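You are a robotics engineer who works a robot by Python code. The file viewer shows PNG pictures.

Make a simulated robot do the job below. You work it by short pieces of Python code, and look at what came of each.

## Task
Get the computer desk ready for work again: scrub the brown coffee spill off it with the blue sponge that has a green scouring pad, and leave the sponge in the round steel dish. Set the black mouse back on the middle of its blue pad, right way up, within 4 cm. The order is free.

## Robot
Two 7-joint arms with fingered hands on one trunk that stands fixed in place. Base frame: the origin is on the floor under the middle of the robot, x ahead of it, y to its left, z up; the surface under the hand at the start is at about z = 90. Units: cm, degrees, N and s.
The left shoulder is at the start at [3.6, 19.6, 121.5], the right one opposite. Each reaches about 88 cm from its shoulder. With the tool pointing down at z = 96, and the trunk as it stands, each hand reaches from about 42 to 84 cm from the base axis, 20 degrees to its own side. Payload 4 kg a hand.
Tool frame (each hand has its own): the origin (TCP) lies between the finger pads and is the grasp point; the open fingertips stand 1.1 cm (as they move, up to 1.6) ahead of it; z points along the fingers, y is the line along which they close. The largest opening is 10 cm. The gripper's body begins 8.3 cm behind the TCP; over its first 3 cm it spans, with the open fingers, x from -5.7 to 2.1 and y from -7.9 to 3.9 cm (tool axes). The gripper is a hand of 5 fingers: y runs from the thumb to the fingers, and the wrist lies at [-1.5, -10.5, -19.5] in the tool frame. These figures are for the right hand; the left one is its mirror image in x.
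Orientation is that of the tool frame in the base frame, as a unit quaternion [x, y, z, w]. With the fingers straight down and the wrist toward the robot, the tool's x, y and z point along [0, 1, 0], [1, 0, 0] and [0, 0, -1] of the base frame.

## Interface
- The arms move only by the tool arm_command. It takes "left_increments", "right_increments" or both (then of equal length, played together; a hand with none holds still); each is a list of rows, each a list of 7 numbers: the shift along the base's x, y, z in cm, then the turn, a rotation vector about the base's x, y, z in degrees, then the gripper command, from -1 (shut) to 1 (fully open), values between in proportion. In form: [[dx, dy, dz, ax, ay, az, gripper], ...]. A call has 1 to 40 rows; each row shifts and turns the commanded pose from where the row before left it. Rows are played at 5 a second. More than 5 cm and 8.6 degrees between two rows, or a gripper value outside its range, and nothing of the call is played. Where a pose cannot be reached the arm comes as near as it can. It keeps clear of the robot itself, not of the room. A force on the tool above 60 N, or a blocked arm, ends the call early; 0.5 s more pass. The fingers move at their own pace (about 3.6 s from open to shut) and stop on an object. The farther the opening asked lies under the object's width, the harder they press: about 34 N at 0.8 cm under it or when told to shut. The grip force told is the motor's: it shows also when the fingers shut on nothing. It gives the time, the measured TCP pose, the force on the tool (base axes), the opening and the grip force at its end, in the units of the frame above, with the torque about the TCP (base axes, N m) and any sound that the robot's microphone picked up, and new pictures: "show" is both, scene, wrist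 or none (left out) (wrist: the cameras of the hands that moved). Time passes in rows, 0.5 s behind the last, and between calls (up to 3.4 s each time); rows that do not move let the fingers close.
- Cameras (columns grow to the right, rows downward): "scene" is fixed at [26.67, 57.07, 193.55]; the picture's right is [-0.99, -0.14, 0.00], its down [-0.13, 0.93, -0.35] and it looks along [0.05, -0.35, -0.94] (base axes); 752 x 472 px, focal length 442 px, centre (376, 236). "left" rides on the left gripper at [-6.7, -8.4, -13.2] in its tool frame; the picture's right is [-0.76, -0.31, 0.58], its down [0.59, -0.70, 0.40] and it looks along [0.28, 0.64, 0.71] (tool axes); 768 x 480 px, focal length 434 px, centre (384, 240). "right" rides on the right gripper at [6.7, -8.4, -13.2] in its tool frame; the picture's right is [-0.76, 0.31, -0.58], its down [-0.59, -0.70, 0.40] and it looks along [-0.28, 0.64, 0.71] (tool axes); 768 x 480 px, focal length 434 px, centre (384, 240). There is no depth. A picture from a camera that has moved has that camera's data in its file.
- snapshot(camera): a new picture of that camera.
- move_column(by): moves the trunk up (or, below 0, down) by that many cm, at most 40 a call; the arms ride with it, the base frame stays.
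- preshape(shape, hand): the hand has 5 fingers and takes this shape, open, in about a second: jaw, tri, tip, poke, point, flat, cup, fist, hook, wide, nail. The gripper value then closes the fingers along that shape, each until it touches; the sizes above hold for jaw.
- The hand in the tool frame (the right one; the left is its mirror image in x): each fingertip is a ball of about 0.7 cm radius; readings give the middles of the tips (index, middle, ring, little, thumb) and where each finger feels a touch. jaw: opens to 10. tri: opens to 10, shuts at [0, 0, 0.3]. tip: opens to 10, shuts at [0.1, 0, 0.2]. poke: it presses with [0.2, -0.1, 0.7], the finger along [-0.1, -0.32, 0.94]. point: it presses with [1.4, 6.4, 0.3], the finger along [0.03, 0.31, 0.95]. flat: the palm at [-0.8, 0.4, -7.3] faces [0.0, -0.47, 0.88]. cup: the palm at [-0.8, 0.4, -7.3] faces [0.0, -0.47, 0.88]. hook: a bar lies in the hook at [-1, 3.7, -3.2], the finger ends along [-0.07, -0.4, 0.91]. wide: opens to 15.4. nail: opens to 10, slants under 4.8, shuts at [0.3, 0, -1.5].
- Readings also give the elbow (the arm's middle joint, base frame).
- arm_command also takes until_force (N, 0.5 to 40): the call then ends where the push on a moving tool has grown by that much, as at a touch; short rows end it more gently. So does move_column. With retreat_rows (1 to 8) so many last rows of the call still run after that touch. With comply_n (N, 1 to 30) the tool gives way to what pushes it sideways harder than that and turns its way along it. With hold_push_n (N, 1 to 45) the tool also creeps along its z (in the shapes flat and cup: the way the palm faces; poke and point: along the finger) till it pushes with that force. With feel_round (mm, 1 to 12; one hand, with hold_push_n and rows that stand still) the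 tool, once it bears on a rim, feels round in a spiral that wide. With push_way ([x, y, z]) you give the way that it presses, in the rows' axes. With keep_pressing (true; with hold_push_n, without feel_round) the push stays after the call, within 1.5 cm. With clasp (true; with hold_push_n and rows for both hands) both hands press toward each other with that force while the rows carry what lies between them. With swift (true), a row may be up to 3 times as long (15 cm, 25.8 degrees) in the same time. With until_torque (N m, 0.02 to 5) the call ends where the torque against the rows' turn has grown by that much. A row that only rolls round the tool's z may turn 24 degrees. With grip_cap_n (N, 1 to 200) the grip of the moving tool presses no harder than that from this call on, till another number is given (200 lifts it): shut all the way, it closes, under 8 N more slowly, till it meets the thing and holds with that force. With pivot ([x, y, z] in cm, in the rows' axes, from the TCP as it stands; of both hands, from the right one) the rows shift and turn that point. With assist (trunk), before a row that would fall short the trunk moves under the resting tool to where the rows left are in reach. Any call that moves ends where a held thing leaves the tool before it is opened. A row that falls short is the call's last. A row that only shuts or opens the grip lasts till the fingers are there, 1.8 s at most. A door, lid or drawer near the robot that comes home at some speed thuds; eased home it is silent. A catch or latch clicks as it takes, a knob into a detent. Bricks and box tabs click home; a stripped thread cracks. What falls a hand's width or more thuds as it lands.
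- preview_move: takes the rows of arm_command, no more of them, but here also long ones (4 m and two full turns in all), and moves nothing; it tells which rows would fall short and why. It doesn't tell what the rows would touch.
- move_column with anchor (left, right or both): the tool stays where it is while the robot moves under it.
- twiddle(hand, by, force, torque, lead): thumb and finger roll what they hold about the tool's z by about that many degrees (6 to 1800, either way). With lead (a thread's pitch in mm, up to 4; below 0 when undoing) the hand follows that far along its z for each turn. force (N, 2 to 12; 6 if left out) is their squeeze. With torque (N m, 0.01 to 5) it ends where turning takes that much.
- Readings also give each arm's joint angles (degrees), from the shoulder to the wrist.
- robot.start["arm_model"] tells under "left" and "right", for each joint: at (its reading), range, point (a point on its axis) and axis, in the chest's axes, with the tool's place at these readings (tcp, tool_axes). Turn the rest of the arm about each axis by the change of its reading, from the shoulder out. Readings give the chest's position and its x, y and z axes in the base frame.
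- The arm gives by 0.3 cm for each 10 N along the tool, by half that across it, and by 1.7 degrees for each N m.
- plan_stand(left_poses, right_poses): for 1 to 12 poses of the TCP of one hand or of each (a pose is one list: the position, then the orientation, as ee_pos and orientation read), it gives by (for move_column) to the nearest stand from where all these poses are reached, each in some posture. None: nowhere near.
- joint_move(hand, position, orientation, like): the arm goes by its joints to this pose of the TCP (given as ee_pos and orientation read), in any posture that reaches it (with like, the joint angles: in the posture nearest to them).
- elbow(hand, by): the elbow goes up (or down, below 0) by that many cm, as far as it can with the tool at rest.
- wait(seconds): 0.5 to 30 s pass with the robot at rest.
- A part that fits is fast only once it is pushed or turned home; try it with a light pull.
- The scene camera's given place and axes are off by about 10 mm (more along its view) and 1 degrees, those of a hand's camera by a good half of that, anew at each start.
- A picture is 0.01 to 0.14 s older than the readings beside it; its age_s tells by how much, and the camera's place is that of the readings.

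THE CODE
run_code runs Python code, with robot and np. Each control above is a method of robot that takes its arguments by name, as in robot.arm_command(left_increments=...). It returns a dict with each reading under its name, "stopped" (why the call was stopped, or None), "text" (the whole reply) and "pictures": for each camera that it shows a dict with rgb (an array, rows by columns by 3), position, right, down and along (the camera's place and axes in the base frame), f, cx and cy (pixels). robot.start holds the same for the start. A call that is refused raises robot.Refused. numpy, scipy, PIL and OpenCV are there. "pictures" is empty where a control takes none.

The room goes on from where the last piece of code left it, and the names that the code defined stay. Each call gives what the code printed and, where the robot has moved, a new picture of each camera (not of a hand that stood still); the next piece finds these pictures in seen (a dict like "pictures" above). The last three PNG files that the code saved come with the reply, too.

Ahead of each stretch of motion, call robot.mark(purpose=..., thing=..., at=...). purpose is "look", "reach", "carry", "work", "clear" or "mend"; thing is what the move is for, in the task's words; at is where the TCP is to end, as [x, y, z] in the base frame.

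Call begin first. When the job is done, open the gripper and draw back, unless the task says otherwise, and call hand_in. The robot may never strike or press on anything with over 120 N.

Request:
begin()

```text
The code runs in /workdir/runs/start0.
t: 0.0
left_ee_pos: [42.56, 45.6, 107.35]
left_orientation: [0.707, 0.707, -0.001, 0.001]
left_wrist_force: [0.7, 0.2, -1.1]
left_wrist_torque: [0.01, 0.02, 0.02]
left_opening: 9.99
left_finger_force: 0.0
left_shape: jaw
left_fingertips: [[-0.69, 5.51, -0.03], [1.09, 5.78, 0.35], [2.78, 5.85, 0.0], [4.28, 5.27, -2.17], [-0.04, -5.73, 0.3]]
left_joint angles: [-1.8, 69.0, 31.5, 116.5, 70.6, -86.3, 14.4]
left_elbow: [5.42, 52.56, 110.44]
right_ee_pos: [38.17, 0.08, 112.05]
right_orientation: [0.707, 0.708, 0.0, 0.0]
right_wrist_force: [0.2, -0.3, 0.2]
right_wrist_torque: [-0.02, 0.01, 0.02]
right_opening: 9.98
right_finger_force: 0.2
right_shape: jaw
right_fingertips: [[0.6, 5.49, 0.05], [-1.08, 5.67, 0.43], [-2.79, 5.7, -0.07], [-4.27, 5.26, -2.15], [0.03, -5.89, 0.3]]
right_joint angles: [94.5, 23.9, -70.5, 133.3, -112.6, 113.5, -81.0]
right_elbow: [36.14, -30.97, 123.26]
trunk travel left (down, up): [-41.2, 33.4]
chest position: [1.7, 0.05, 121.46]
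chest axes: [[0.9986, -0.0002, -0.0522], [0.0002, 1.0, -0.0001], [0.0522, 0.0001, 0.9986]]
at 0 s; pictures: scene, right, left
```

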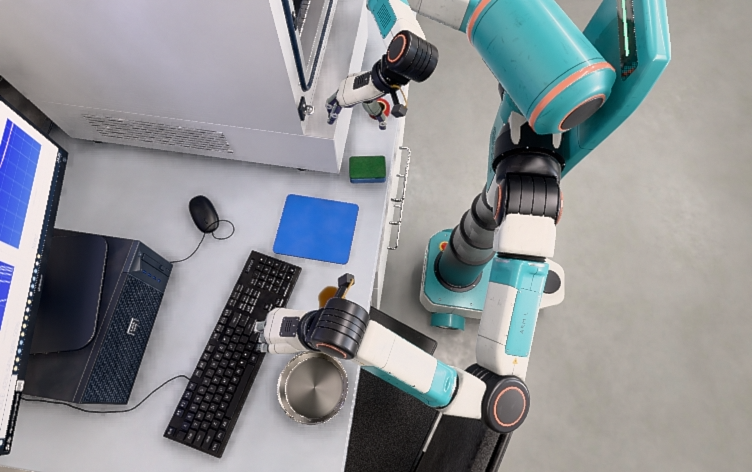

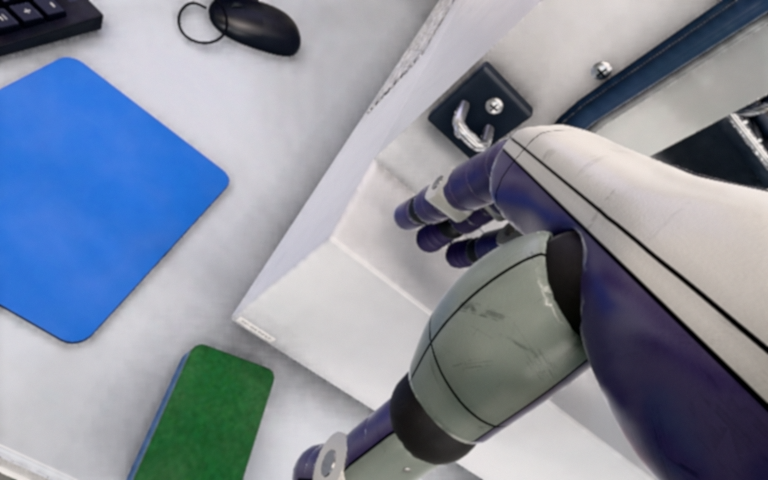

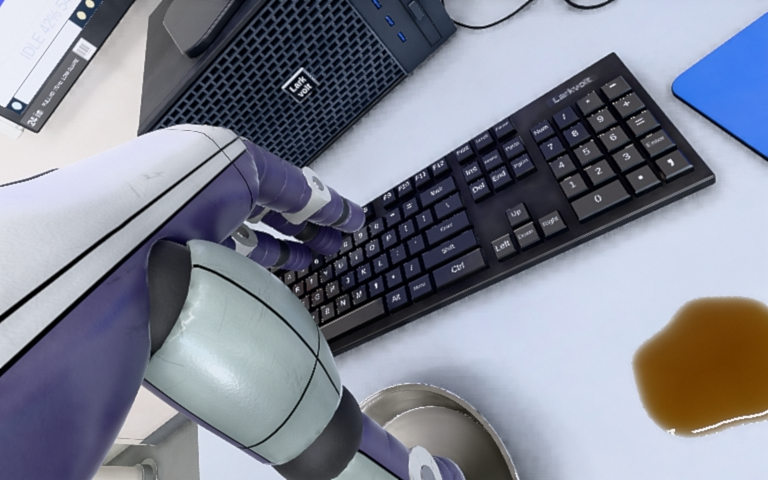

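```python
from PIL import Image
import cv2, json
S=robot.start
print(S.keys())
P=S['pictures']
for k,v in P.items():
    print(k,{a:(b if a!='rgb' else b.shape) for a,b in v.items()})
print(json.dumps(S['arm_model'],default=lambda o: np.array(o).tolist())[:4000])
def crop(p,box,name,s=4):
    im=Image.fromarray(p['rgb'].astype(np.uint8)).crop(box)
    im=im.resize((im.width*s,im.height*s),Image.BICUBIC); im.save(name)
def ray(p,u,v):
    d=np.array(p['along'])+np.array(p['right'])*(u-p['cx'])/p['f']+np.array(p['down'])*(v-p['cy'])/p['f']
    return np.array(p['position'],float),d/np.linalg.norm(d)
def onz(p,u,v,z=90):
    o,d=ray(p,u,v); return o+d*(z-o[2])/d[2]
def proj(p,X):
    d=np.array(X,float)-np.array(p['position'])
    zz=d@np.array(p['along'])
    return np.array([p['cx']+p['f']*(d@np.array(p['right']))/zz,p['cy']+p['f']*(d@np.array(p['down']))/zz])
def tri(obs):
    A=np.zeros((3,3));b=np.zeros(3)
    for p,u,v in obs:
        o,d=ray(p,u,v);M=np.eye(3)-np.outer(d,d);A+=M;b+=M@o
    X=np.linalg.solve(A,b)
    return X,[np.round(proj(p,X)-[u,v],1) for p,u,v in obs]
crop(P['scene'],(250,60,450,280),'a.png',5)
crop(P['scene'],(230,240,430,440),'b.png',5)
crop(P['scene'],(130,150,330,300),'c.png',5)
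```

```text
dict_keys(['stopped', 'text', 't', 'left_ee_pos', 'left_orientation', 'left_wrist_force', 'left_wrist_torque', 'left_opening', 'left_finger_force', 'left_shape', 'left_fingertips', 'left_joint angles', 'left_elbow', 'right_ee_pos', 'right_orientation', 'right_wrist_force', 'right_wrist_torque', 'right_opening', 'right_finger_force', 'right_shape', 'right_fingertips', 'right_joint angles', 'right_elbow', 'trunk travel left (down, up)', 'chest position', 'chest axes', 'pictures', 'arm_model'])
scene {'position': array([ 26.67,  57.07, 193.55]), 'right': array([-0.9901, -0.1403,  0.    ]), 'down': array([-0.1312,  0.9258, -0.3545]), 'along': array([ 0.0498, -0.351 , -0.935 ]), 'f': 442.3, 'cx': 376.0, 'cy': 236.0, 'age_s': 0.083, 'rgb': (472, 752, 3)}
right {'position': array([ 29.77,   6.78, 125.04]), 'right': array([ 0.3063, -0.7579,  0.5759]), 'down': array([-0.7036, -0.5878, -0.3994]), 'along': array([ 0.6413, -0.2828, -0.7133]), 'f': 433.5, 'cx': 384.0, 'cy': 240.0, 'age_s': 0.027, 'rgb': (480, 768, 3)}
left {'position': array([ 34.3 ,  39.09, 120.51]), 'right': array([-0.3056, -0.7581, -0.5761]), 'down': array([-0.704 ,  0.5873, -0.3994]), 'along': array([ 0.6412,  0.2835, -0.7131]), 'f': 433.5, 'cx': 384.0, 'cy': 240.0, 'age_s': 0.043, 'rgb': (480, 768, 3)}
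{"left": {"at": [-1.84, 69.0, 31.47, 116.46, 70.65, -86.26, 14.42], "range": [[-66.0, 170.0], [-23.0, 147.0], [-147.0, 147.0], [2.0, 144.0], [-164.0, 164.0], [-115.0, 115.0], [-172.0, 172.0]], "point": [[1.95, 12.5, 0.03], [1.95, 19.6, 0.03], [1.84, 29.21, -3.66], [4.2, 52.21, -10.86], [13.28, 52.49, -5.42], [30.13, 47.13, 6.89], [33.66, 47.13, 2.68]], "axis": [[0.0, -1.0, -0.0001], [0.9995, 0.0, -0.0318], [0.0114, -0.9336, 0.3581], [0.4965, -0.3055, -0.8125], [-0.7821, 0.2486, -0.5714], [-0.1907, -0.9685, -0.1603], [-0.643, -0.0001, 0.7659]], "slides": [false, false, false, false, false, false, false], "tcp": [41.66, 45.64, -12.02], "tool_axes": [[0.0001, 1.0, 0.0002], [0.9986, -0.0001, 0.0526], [0.0526, 0.0002, -0.9986]]}, "right": {"at": [94.52, 23.9, -70.55, 133.25, -112.63, 113.55, -81.03], "range": [[-66.0, 170.0], [-23.0, 147.0], [-147.0, 147.0], [2.0, 144.0], [-164.0, 164.0], [-115.0, 115.0], [-172.0, 172.0]], "point": [[1.95, -12.54, 0.03], [1.95, -19.64, 0.02], [11.34, -23.81, 0.77], [34.31, -30.92, 3.61], [33.36, -20.84, 6.7], [25.46, -1.33, 11.31], [29.0, -1.33, 7.1]], "axis": [[0.0, -1.0, -0.0001], [0.0791, 0.0001, -0.9969], [0.9114, -0.4051, 0.0723], [-0.2091, -0.3046, 0.9292], [-0.3664, 0.9054, 0.2143], [-0.7564, -0.1557, -0.6353], [0.6431, 0.0003, -0.7658]], "slides": [false, false, false, false, false, false, false], "tcp": [37.0, 0.17, -7.6], "tool_axes": [[0.0, 1.0, 0.0004], [0.9986, 0.0, 0.0528], [0.0528, 0.0004, -0.9986]]}}
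at 0 s; pictures: a.png, b.png, c.png
```

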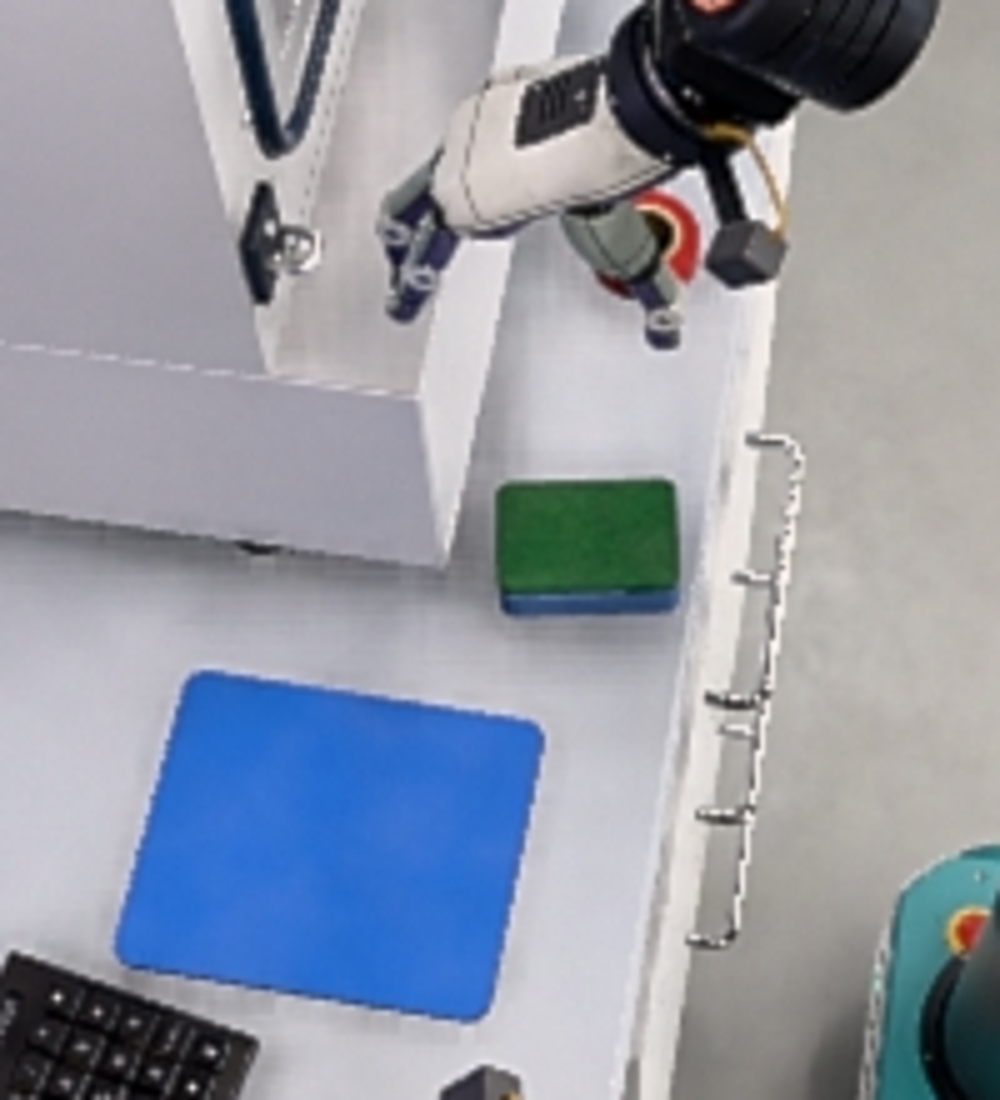

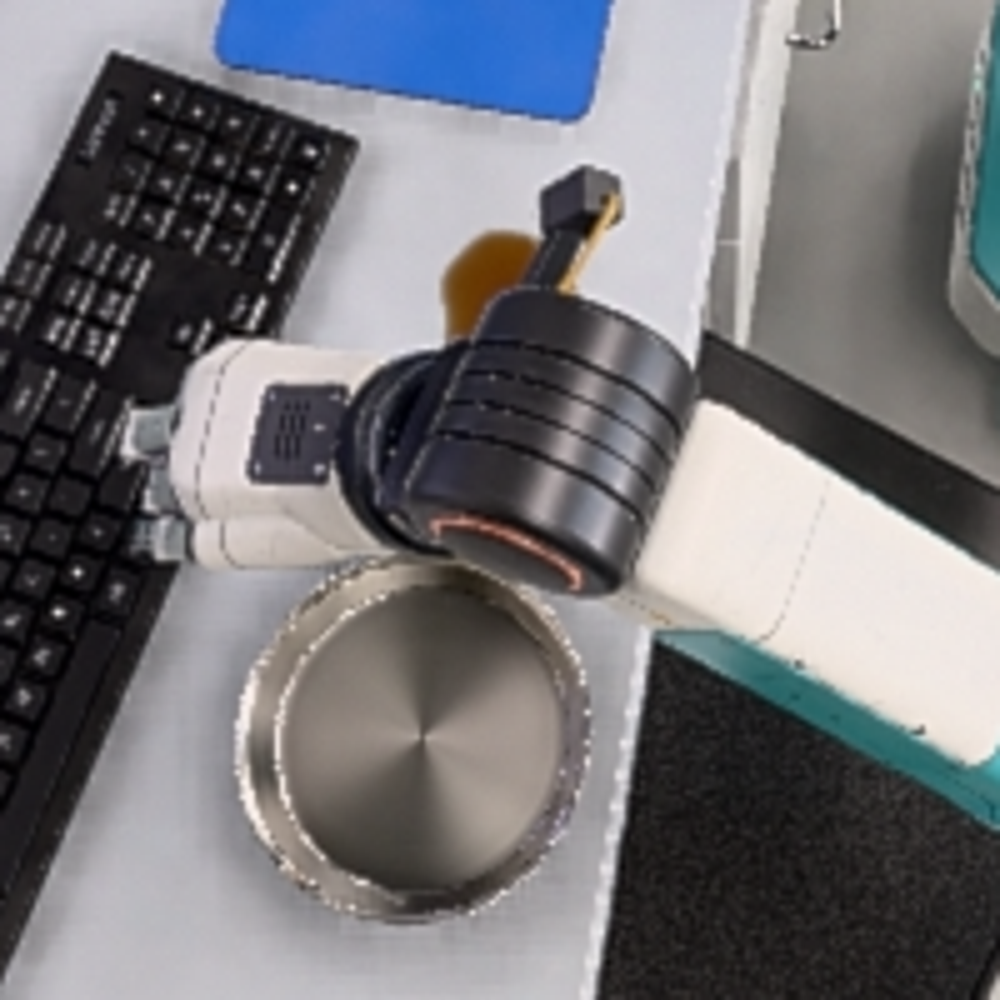

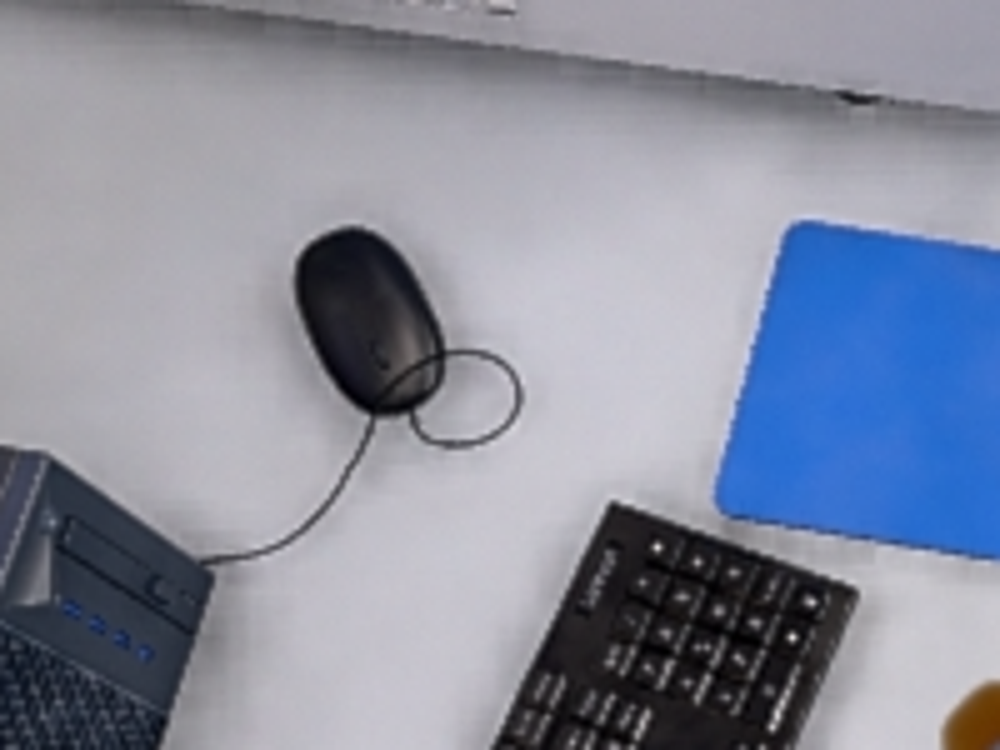

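```python
np.set_printoptions(precision=2,suppress=True,linewidth=160)
sc,R,L=P['scene'],P['right'],P['left']
crop(R,(120,0,360,150),'a.png',5)
crop(R,(60,280,360,480),'b.png',4)
crop(L,(400,0,768,230),'c.png',3)
pts={'pad1':(288,194),'pad2':(359.5,204.5),'pad3':(347.5,265),'pad4':(272.5,252.5),'mouse':(204,214),'cab_corner':(339,173.5),'cab_far':(70,138),'dishc':(314.5,387.5),'spill':(328,296),'edge1':(389,180),'edge2':(347,440)}
for k,(u,v) in pts.items(): print(k,onz(sc,u,v,90))
print('sponge top',[onz(sc,u,v,93.3) for u,v in [(349,156.5),(385,155.5),(386,177.5),(349.5,179)]])
print('R pad',onz(R,235,180),onz(R,80,350),onz(R,68,52))
print('R cab',onz(R,233,318))
print('L pad',onz(L,668,88))
print(tri([(sc,288,194),(R,235,180)]))
print(tri([(sc,359.5,204.5),(R,80,350)]))
print(tri([(sc,272.5,252.5),(R,68,52),(L,668,88)]))
print('kb',tri([(sc,302,268),(L,716,176)]),tri([(sc,252.3,250.3),(L,613,52),(R,102,12)]))
print('sponge',tri([(sc,349,156.5),(R,277,370)]),tri([(sc,349.5,179),(R,193,342)]))
print('cab',tri([(sc,339,173.5),(R,233,318)]),tri([(sc,334,139.5),(R,332,238)]),tri([(sc,304.5,135),(R,377,158)]))
```

```text
pad1 [56.45  9.85 90.  ]
pad2 [37.61 10.21 90.  ]
pad3 [38.02 26.68 90.  ]
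pad4 [56.88 26.1  90.  ]
mouse [76.49 18.41 90.  ]
cab_corner [44.36  2.06 90.  ]
cab_far [119.02   1.57  90.  ]
dishc [40.64 55.66 90.  ]
spill [41.36 34.93 90.  ]
edge1 [31.01  2.12 90.  ]
edge2 [31.78 65.1  90.  ]
sponge top [array([42.07, -1.48, 93.3 ]), array([32.84, -3.09, 93.3 ]), array([31.72,  3.27, 93.3 ]), array([40.88,  5.  , 93.3 ])]
R pad [55.7  9.2 90. ] [36.9   9.64 90.  ] [56.17 25.93 90.  ]
R cab [44.27  2.35 90.  ]
L pad [56.38 25.64 90.  ]
(array([56.81,  9.26, 88.59]), [array([0.1, 0.2]), array([ 0.7, -0.2])])
(array([37.46,  9.7 , 88.71]), [array([1. , 0.4]), array([ 3.9, -3.3])])
(array([56.55, 25.91, 89.89]), [array([ 1.5, -0.4]), array([ 3.7, -0.8]), array([-4.9,  2.3])])
kb (array([48.95, 28.46, 89.26]), [array([ 0.6, -1.2]), array([-5.6,  2.4])]) (array([61.18, 26.59, 91.5 ]), [array([ 1.1, -0.2]), array([-2.4,  2.9]), array([ 3.5, -1.3])])
sponge (array([42.35, -2.86, 90.76]), [array([0.3, 0.3]), array([ 1.5, -0.8])]) (array([40.99,  3.88, 90.88]), [array([0.8, 0.5]), array([ 3.1, -2.2])])
cab (array([44.2 ,  2.35, 90.41]), [array([0.3, 0.3]), array([ 1.2, -0.7])]) (array([ 44.17,   2.3 , 106.53]), [array([-0. , -0.1]), array([-0.2, -0. ])]) (array([ 50.95,   2.43, 107.19]), [array([-0.1, -0.3]), array([-0.9, -0. ])])
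at 0 s; pictures: a.png, b.png, c.png
```

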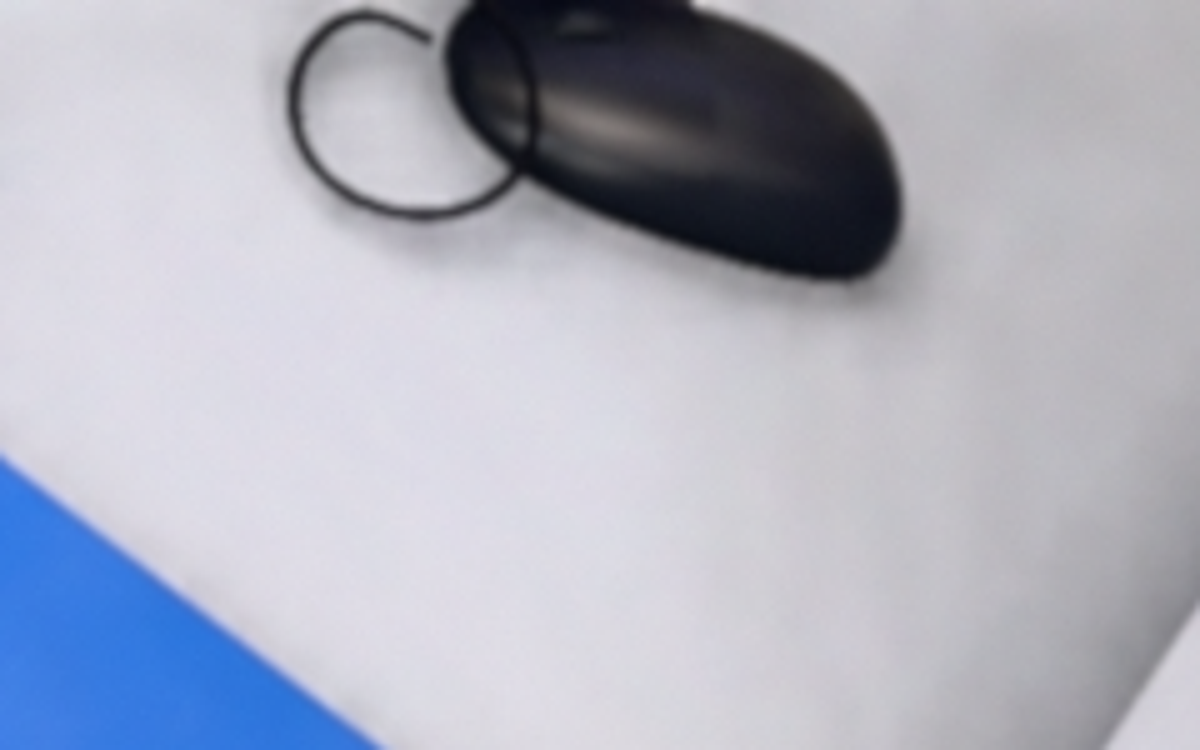

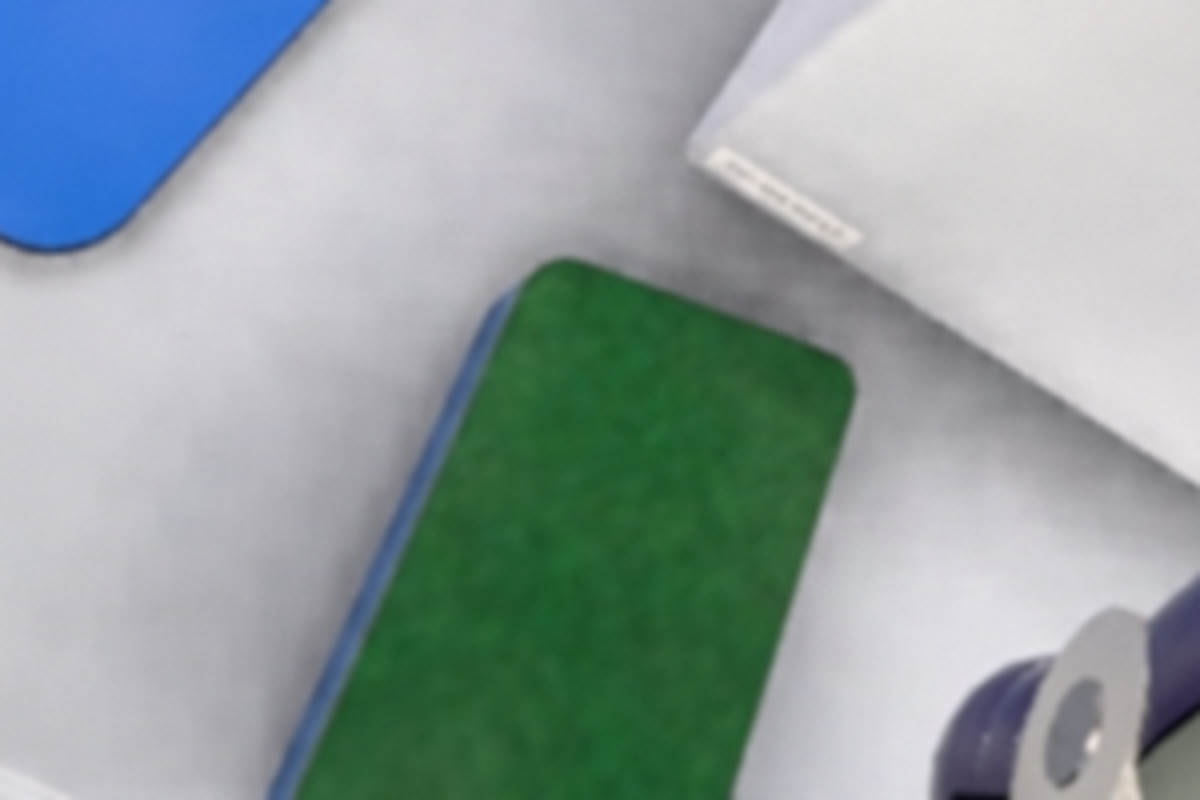

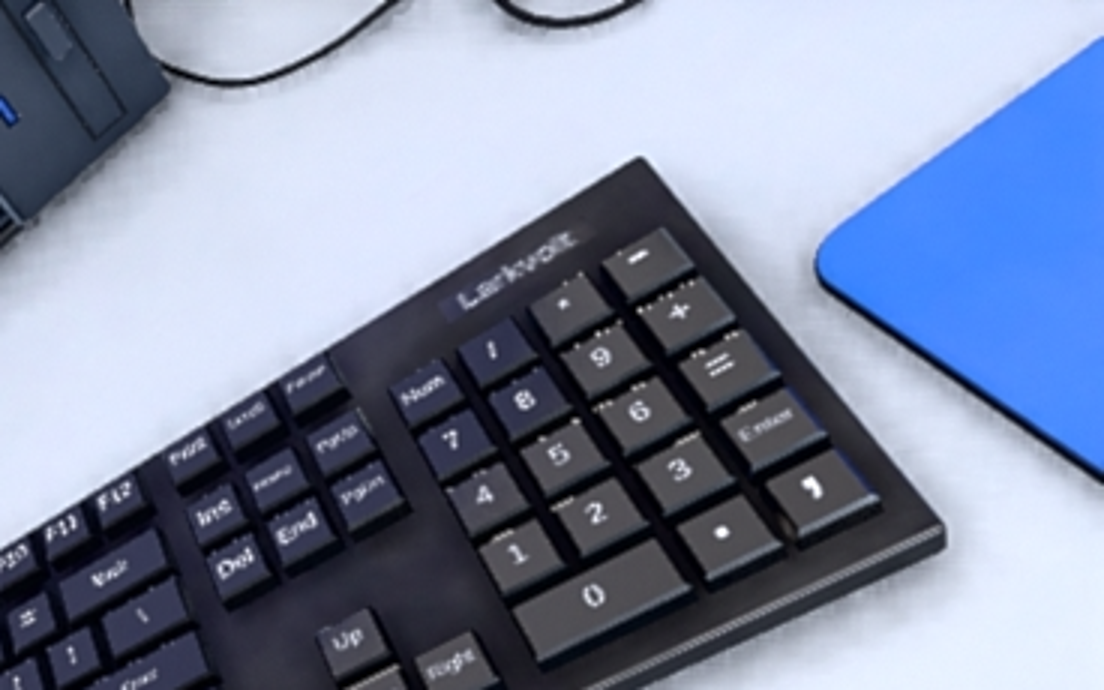

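```python
from scipy.spatial.transform import Rotation as Rot
def tipsW(S,h):
    Rm=Rot.from_quat(S[h+'_orientation']).as_matrix()
    return np.array(S[h+'_ee_pos'])+np.array(S[h+'_fingertips'])@Rm.T
for h,c in (('right',R),('left',L)):
    for t in tipsW(S,h): print(h,t,proj(sc,t),proj(c,t))
def ortho(p,x0,x1,y0,y1,z,s=12,grid=5):
    # picture: up=+x, left=+y
    xs=np.arange(x1,x0,-1/s); ys=np.arange(y1,y0,-1/s)
    Y,X=np.meshgrid(ys,xs)
    d=np.stack([X,Y,np.full_like(X,z)],-1)-np.array(p['position'])
    zz=d@np.array(p['along']); zz=np.where(zz>0.1,zz,1e-6)
    u=p['cx']+p['f']*(d@np.array(p['right']))/zz-0.5; v=p['cy']+p['f']*(d@np.array(p['down']))/zz-0.5
    im=cv2.remap(np.ascontiguousarray(p['rgb'].astype(np.uint8)),u.astype(np.float32),v.astype(np.float32),cv2.INTER_CUBIC)
    ov=im.copy()
    for x in np.arange(np.ceil(x0/grid)*grid,x1,grid):
        r=int((x1-x)*s); cv2.line(ov,(0,r),(im.shape[1],r),(255,0,0),1); cv2.putText(im,'%g'%x,(2,r-2),0,0.45,(255,60,0),1);cv2.putText(ov,'%g'%x,(2,r-2),0,0.45,(255,60,0),1)
    for y in np.arange(np.ceil(y0/grid)*grid,y1,grid):
        c=int((y1-y)*s); cv2.line(ov,(c,0),(c,im.shape[0]),(255,0,0),1); cv2.putText(im,'%g'%y,(c+2,12),0,0.45,(255,60,0),1);cv2.putText(ov,'%g'%y,(c+2,12),0,0.45,(255,60,0),1)
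    return cv2.addWeighted(im,0.7,ov,0.3,0)
Image.fromarray(ortho(sc,20,105,-35,80,90,10)).save('a.png')
Image.fromarray(ortho(L,28,70,18,66,90,20,2)).save('b.png')
Image.fromarray(sc['rgb']).resize((1504,944),Image.BICUBIC).save('c.png')
def Rdown(yaw):
    return Rot.from_euler('z',yaw,degrees=True)*Rot.from_matrix(np.array([[0,1,0],[1,0,0],[0,0,-1.]]))
def pose(p,yaw): return list(map(float,p))+Rdown(yaw).as_quat().tolist()
for nm,ps in dict(mouse=pose([75.5,18,92],22),pad=pose([47,18,92.3],-80),sponge=pose([36.5,0.5,92.3],-80),spill=pose([40,36,92.3],-80),spill2=pose([40,36,92.3],-40),dish=pose([40.6,55.7,93],-80),dish2=pose([40.6,55.7,93],-30)).items():
    print(nm,robot.plan_stand(left_poses=[ps])['text'])
```

```text
right [ 43.66   0.69 112.  ] [335.32 119.5 ] [413.62 218.62]
right [ 43.84  -0.99 111.62] [335.97 114.11] [435.53 240.58]
right [ 43.87  -2.7  112.12] [336.96 106.31] [468.16 256.77]
right [ 43.44  -4.18 114.2 ] [339.31  94.97] [522.3  265.61]
right [ 32.28   0.1  111.75] [387.15 124.1 ] [323.09 489.44]
left [ 48.07  44.91 107.38] [275.69 320.86] [360.9  217.44]
left [ 48.34  46.69 107.  ] [272.72 330.14] [336.75 239.5 ]
left [ 48.41  48.38 107.34] [270.01 338.64] [306.46 256.08]
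left [ 47.83  49.89 109.51] [268.63 345.64] [251.59 266.78]
left [ 36.83  45.56 107.05] [332.28 332.69] [452.96 485.54]
mouse by: -30.0
pad by: 0.0
sponge by: 0.0
spill by: 0.0
spill2 by: 0.0
dish by: -10.0
dish2 by: 0.0
at 0 s; pictures: scene, a.png, b.png, c.png
```

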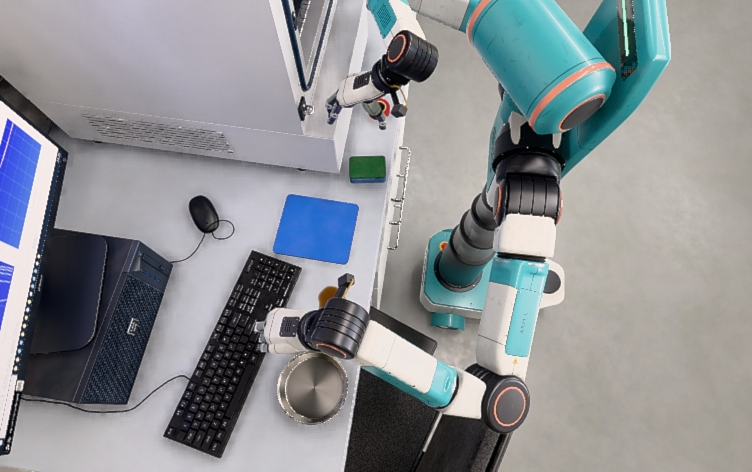

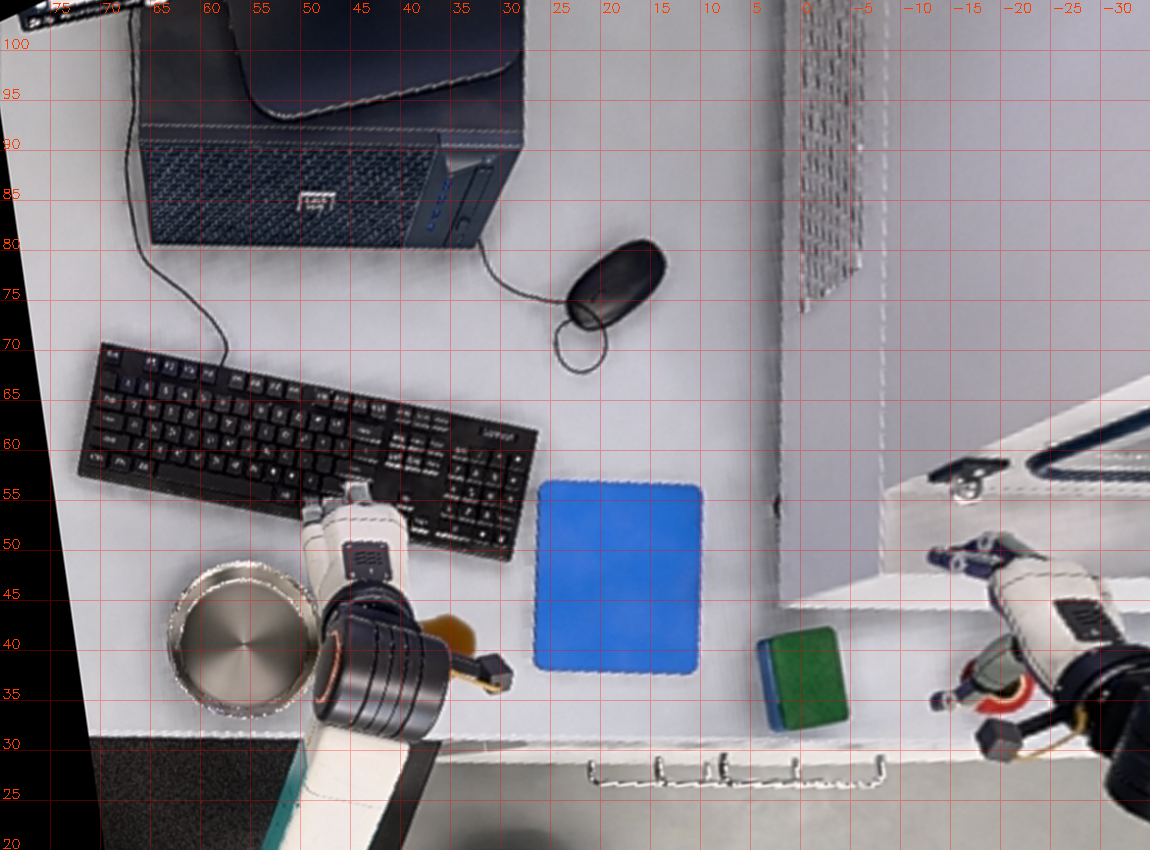

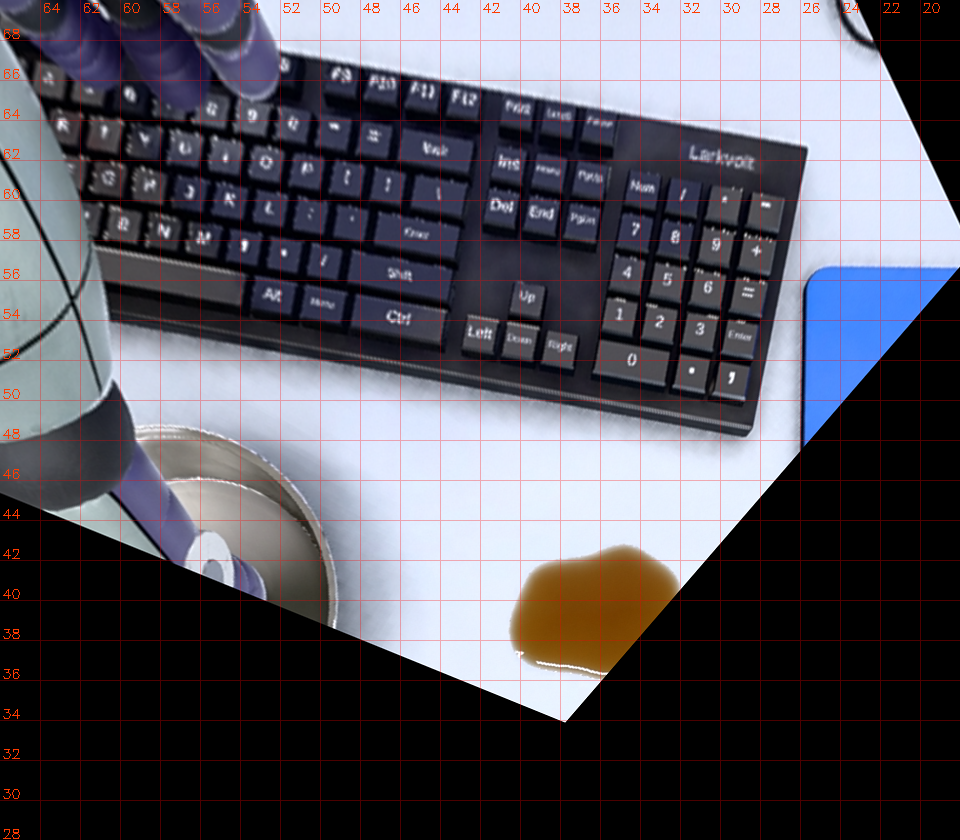

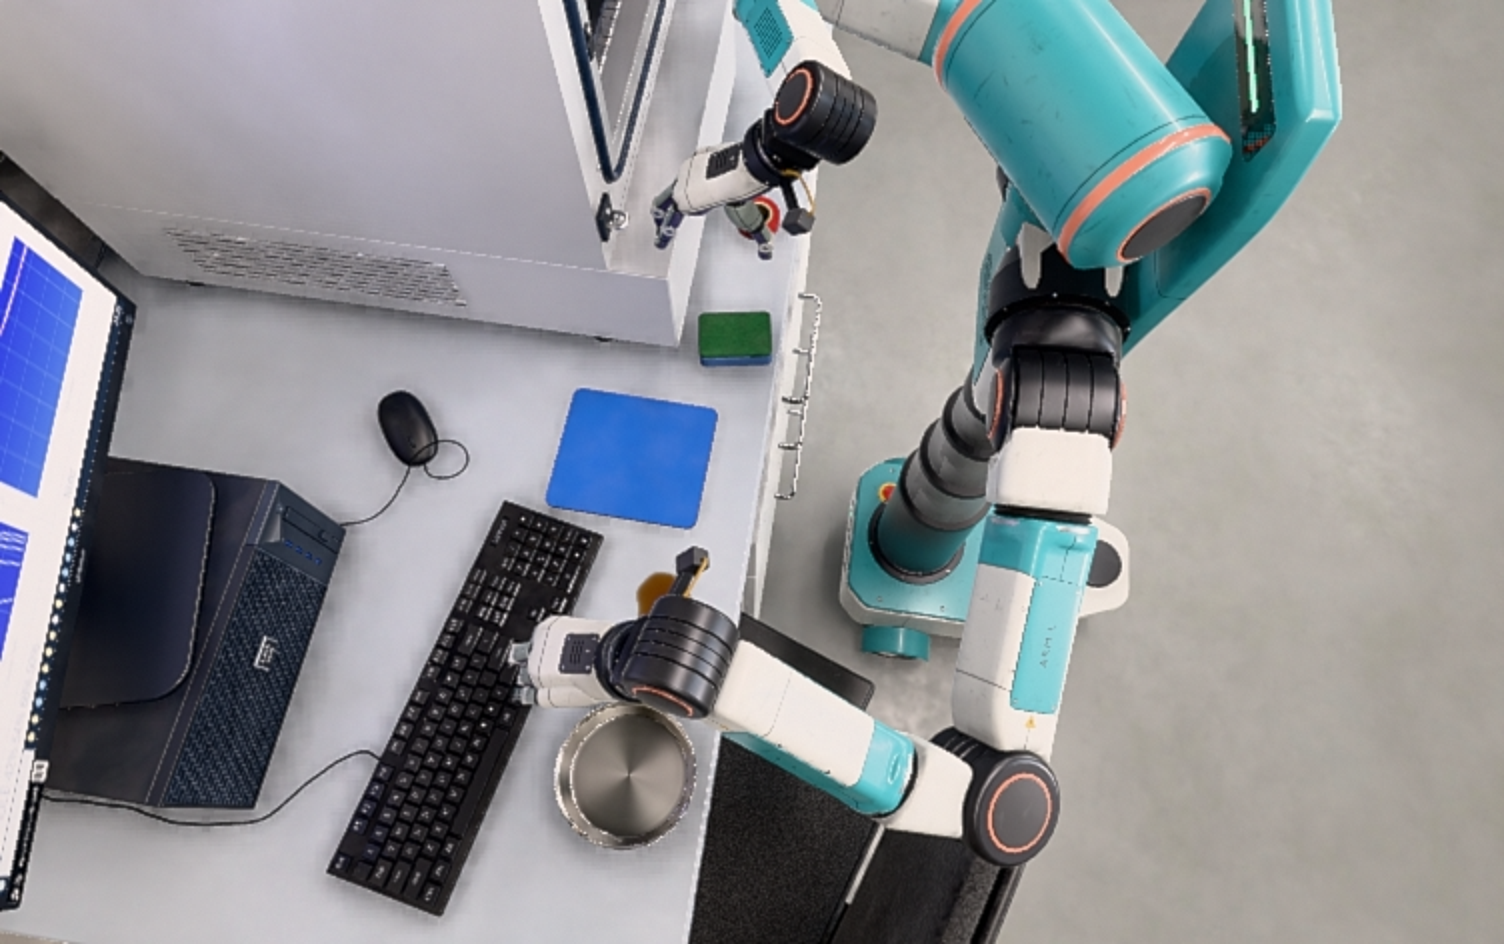

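```python
def longrows(p0,R0,wps):
    rows=[];p=np.array(p0,float);Rc=R0
    for q,Rq,g in wps:
        q=np.array(q,float)
        rows.append(list(map(float,np.r_[q-p,(Rq*Rc.inv()).as_rotvec(degrees=True),g]))); p=q;Rc=Rq
    return rows
p0=S['left_ee_pos'];R0=Rot.from_quat(S['left_orientation'])
wps=[([72,20,102],Rdown(35),1),([76,19,92],Rdown(35),1),([75,19,97],Rdown(35),1),([47,18,96],Rdown(-75),1),([47,18,92.3],Rdown(-80),1),([47,18,99],Rdown(-80),1),([36.5,0.5,99],Rdown(-80),1),([36.5,0.5,92.3],Rdown(-80),1),([36.5,0.5,97],Rdown(-80),1),([39,36,97],Rdown(-60),1),([39,36,92.3],Rdown(-60),1),([39,36,100],Rdown(-60),1),([40,55.5,100],Rdown(-40),1),([40,55.5,93],Rdown(-40),1)]
r=robot.preview_move(left_increments=longrows(p0,R0,wps)); print(r)
```

```text
{'stopped': None, 'text': 'every row is in reach\nleft fingertips at the last pose, as now bent (base frame): [[43.8, 51.6, 93.0], [45.1, 52.7, 92.6], [46.3, 54.0, 93.0], [46.8, 55.4, 95.1], [35.6, 59.3, 92.7]]', 'every row is in reach': '', 'left fingertips at the last pose, as now bent (base frame)': [[43.8, 51.6, 93.0], [45.1, 52.7, 92.6], [46.3, 54.0, 93.0], [46.8, 55.4, 95.1], [35.6, 59.3, 92.7]], 'pictures': {}}
at 0 s; pictures: scene
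```

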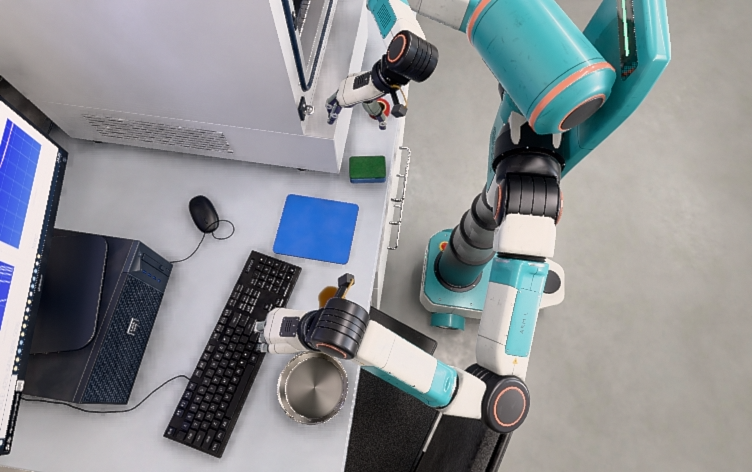

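```python
from scipy.optimize import least_squares
def adj(p,c):
    M=np.array([p['right'],p['down'],p['along']]).T
    U,_,Vt=np.linalg.svd(M);M=U@Vt
    M2=M@Rot.from_rotvec(c[3:6],degrees=True).as_matrix()
    q=dict(p);q['position']=np.array(p['position'])+M@c[:3];q['right'],q['down'],q['along']=M2.T
    return q
def projN(p,X):
    d=np.array(X,float)-p['position'];zz=d@p['along']
    return np.stack([p['cx']+p['f']*(d@p['right'])/zz,p['cy']+p['f']*(d@p['down'])/zz],-1)
def onzN(p,uv,z):
    d=p['along']+np.outer((uv[:,0]-p['cx'])/p['f'],p['right'])+np.outer((uv[:,1]-p['cy'])/p['f'],p['down'])
    return p['position']+d*((z-p['position'][2])/d[:,2])[:,None]
def contour(score,seed,thr,up=4,openk=0):
    big=cv2.resize(score.astype(np.float32),None,fx=up,fy=up,interpolation=cv2.INTER_LINEAR)
    m=(big>thr).astype(np.uint8)
    if openk: m=cv2.morphologyEx(m,cv2.MORPH_OPEN,cv2.getStructuringElement(cv2.MORPH_ELLIPSE,(openk*up+1,openk*up+1)))
    n,lab=cv2.connectedComponents(m); l=lab[int(seed[1]*up),int(seed[0]*up)]
    assert l>0
    cs,_=cv2.findContours((lab==l).astype(np.uint8),cv2.RETR_EXTERNAL,cv2.CHAIN_APPROX_NONE)
    c=(max(cs,key=len)[:,0,:]+0.5)/up
    H,W=score.shape
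    return c[(c[:,0]>2)&(c[:,0]<W-2)&(c[:,1]>2)&(c[:,1]<H-2)]
def blue(p): a=p['rgb'].astype(float); return a[...,2]-a[...,0]
def sub(c,n): return c[np.linspace(0,len(c)-1,n).astype(int)]
cs=sub(contour(blue(sc),(316,230),85),60);cr=sub(contour(blue(R),(80,200),85),60);cl=sub(contour(blue(L),(740,90),90),30)
def sdrect(Q,cx,cy,th,a,b,r):
    c,s=np.cos(np.radians(th)),np.sin(np.radians(th))
    d=Q[:,:2]-[cx,cy];l=np.abs(np.stack([d[:,0]*c+d[:,1]*s,-d[:,0]*s+d[:,1]*c],-1))-[a-r,b-r]
    return np.linalg.norm(np.maximum(l,0),axis=1)+np.minimum(l.max(1),0)-r
tR=tipsW(S,'right');tL=tipsW(S,'left')
def res(x):
    a,b,c=adj(sc,x[:6]),adj(R,x[6:12]),adj(L,x[12:18]);pad=x[18:24];z=x[24]
    r=[x[:3]/[.8,.8,1.5],x[3:6]/.7,x[6:9]/.45,x[9:12]/.45,x[12:15]/.45,x[15:18]/.45,[(z-90.3)/.3]]
    for cam,cc in((a,cs),(b,cr),(c,cl)): r.append(sdrect(onzN(cam,cc,z),*pad)/0.2)
    r.append((proj(a,tR[4])-[382.4,127])/1);r.append((proj(a,tR[0])-[330.6,121.4])/1)
    for obs in ([(a,339,173.5),(b,232,318.5)],[(a,334,139.5),(b,332,238)],[(a,304.5,135),(b,377,158)],[(a,252.3,250.3),(c,613.5,52),(b,102,12)],[(a,302,268),(c,714.5,175)]):
        r.append(np.ravel([proj(p,tri(obs)[0])-[u,v] for p,u,v in obs])/1.5)
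    r.append((proj(b,tR[0])-[408,216])/3);r.append((proj(c,tL[0])-[352,218])/3)
    return np.concatenate([np.ravel(q) for q in r])
x0=np.r_[np.zeros(18),47,18,0,9.5,8,1,90.3]
f=least_squares(res,x0);X=f.x;print(X[:18].reshape(3,6),X[18:],f.cost)
a,b,c=adj(sc,X[:6]),adj(R,X[6:12]),adj(L,X[12:18])
print('cab',tri([(a,339,173.5),(b,232,318.5)])[0],tri([(a,334,139.5),(b,332,238)])[0])
def dark(p): return -p['rgb'].astype(float).mean(-1)
ms=contour(dark(sc),(200,205),-120,openk=5);mr=contour(dark(R),(275,35),-120,openk=9)
Image.fromarray(np.hstack([ortho(a,64,86,8,30,91.3,25,2),ortho(b,64,86,8,30,91.3,25,2)])).save('a.png')
Q=onzN(a,ms,91.3)[:,:2].astype(np.float32);print(cv2.fitEllipse(Q),cv2.minAreaRect(Q))
Image.fromarray(np.hstack([ortho(a,26,48,-10,12,93,25,2),ortho(b,26,48,-10,12,93,25,2)])).save('b.png')
```

```text
[[ 0.59  0.26  0.    0.48  0.23 -0.04]
 [ 0.15  0.04 -0.06 -0.2   0.1  -0.01]
 [ 0.32  0.05 -0.29  0.08  0.29  0.35]] [46.37 17.45 -1.48  9.38  8.14  1.23 90.29] 4.4027660372565425
cab [43.05  2.49 92.61] [ 43.02   2.44 108.05]
((74.96485137939453, 18.147146224975586), (6.27512788772583, 11.888335227966309), 39.044776916503906) ((74.95317840576172, 18.16098403930664), (6.091338157653809, 11.494970321655273), 38.07497024536133)
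at 0 s; pictures: a.png, b.png
```

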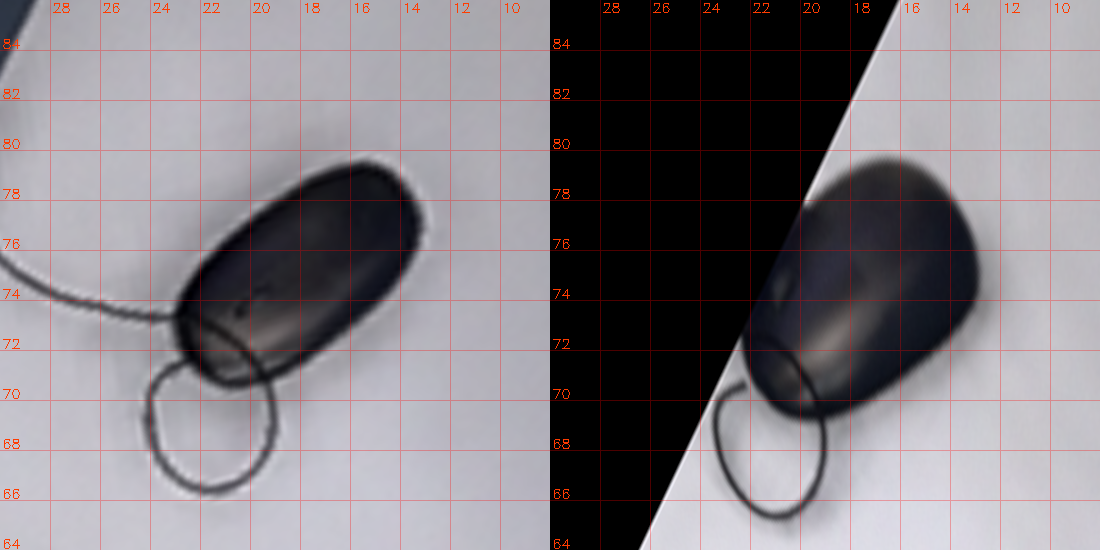

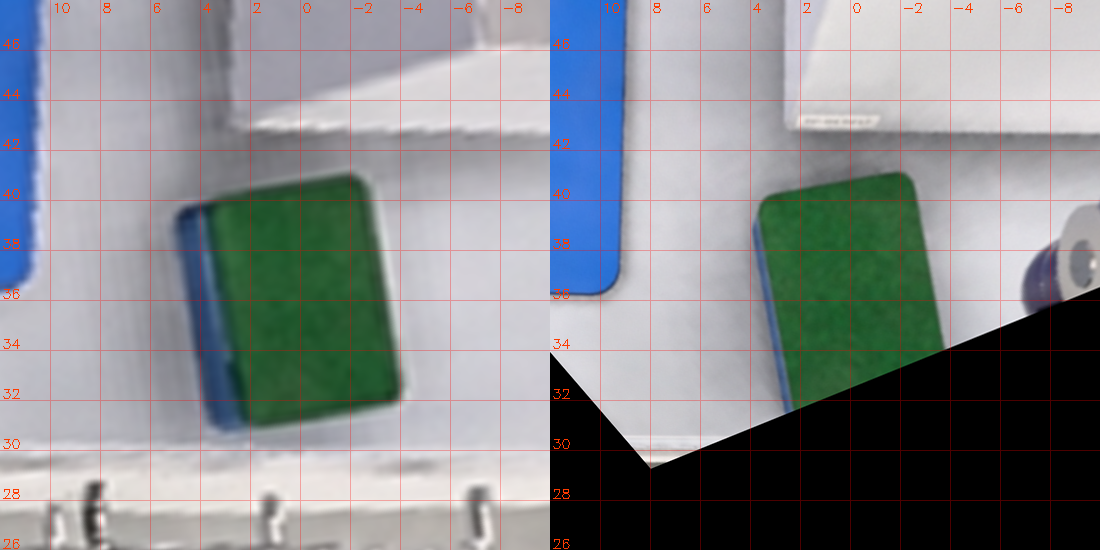

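```python
from scipy.interpolate import PchipInterpolator
last=S
CAL={'scene':X[:6].copy(),'right':X[6:12].copy(),'left':X[12:18].copy()}
def cur(h): return np.array(last[h+'_ee_pos'],float),Rot.from_quat(last[h+'_orientation'])
def gval(op): return float(np.clip(op/5-1,-1,1))
def bez(P,t):
    P=np.array(P,float)
    while len(P)>1: P=P[:-1]*(1-t)+P[1:]*t
    return P[0]
def ease(n,a=0.3):
    t=np.linspace(0,1,401);v=np.sin(np.clip(np.minimum(t,1-t)/a,0,1)*np.pi/2)+0.03;s=np.r_[0,np.cumsum((v[1:]+v[:-1])/2)];s/=s[-1]
    return np.interp(np.arange(1,n+1)/n,t,s)
def path(h,ctrl,R1,n,g0,g1=None,rot=(0,1),gs=(0,1),start=None):
    p,Rc=start or cur(h); g1=g0 if g1 is None else g1
    ts=np.linspace(0,1,400);C=np.array([bez([p]+list(ctrl),t) for t in ts])
    s=np.r_[0,np.cumsum(np.linalg.norm(np.diff(C,axis=0),axis=1))];s/=max(s[-1],1e-9)
    rv=(R1*Rc.inv()).as_rotvec();w=[]
    for e in ease(n):
        q=[np.interp(e,s,C[:,i]) for i in range(3)]
        k=np.clip((e-rot[0])/(rot[1]-rot[0]),0,1);kg=np.clip((e-gs[0])/(gs[1]-gs[0]),0,1)
        w.append((q,Rot.from_rotvec(rv*k)*Rc,g0+(g1-g0)*kg))
    rows=longrows(p,Rc,w);A=np.array(rows)
    assert np.linalg.norm(A[:,:3],axis=1).max()<5 and np.linalg.norm(A[:,3:6],axis=1).max()<8.6,(np.linalg.norm(A[:,:3],axis=1).max(),np.linalg.norm(A[:,3:6],axis=1).max())
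    return rows
def show(r,h='left'):
    print('\n'.join(l for l in r['text'].split('\n') if not l.startswith(('right_' if h=='left' else 'left_','chest axes','trunk'))))
def go(h,rows,**k):
    global last
    last=robot.arm_command(**{h+'_increments':rows},**k); show(last,h); return last
rows=path('left',[[60,31,108],[73.5,19,105],[74.9,17.7,98.5]],Rdown(37),17,1)
print(robot.preview_move(left_increments=rows)['text'])
robot.mark(purpose='reach',thing='black mouse',at=[74.9,17.7,92.0])
go('left',rows)
```

```text
every row is in reach
left fingertips at the last pose, as now bent (base frame): [[79.7, 20.6, 98.5], [78.8, 22.0, 98.1], [77.9, 23.5, 98.5], [76.6, 24.4, 100.6], [70.3, 14.3, 98.2]]
t: 4.8
left_ee_pos: [74.76, 18.1, 98.45]
left_orientation: [0.445, 0.896, 0.002, 0.0]
left_wrist_force: [-0.3, 0.1, -0.2]
left_wrist_torque: [0.01, 0.0, -0.01]
left_opening: 9.99
left_finger_force: 0.2
left_shape: jaw
left_fingertips: [[-0.69, 5.51, -0.03], [1.09, 5.78, 0.35], [2.78, 5.85, 0.0], [4.28, 5.27, -2.17], [-0.04, -5.73, 0.3]]
left_joint angles: [73.4, 11.7, -47.1, 50.7, 16.8, -86.4, 60.0]
left_elbow: [36.2, 24.46, 112.25]
left joints allow a turn about the tool's z of: [80.0, -20.0]
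chest position: [1.68, 0.05, 121.44]
at 5 s; pictures: scene, left
```

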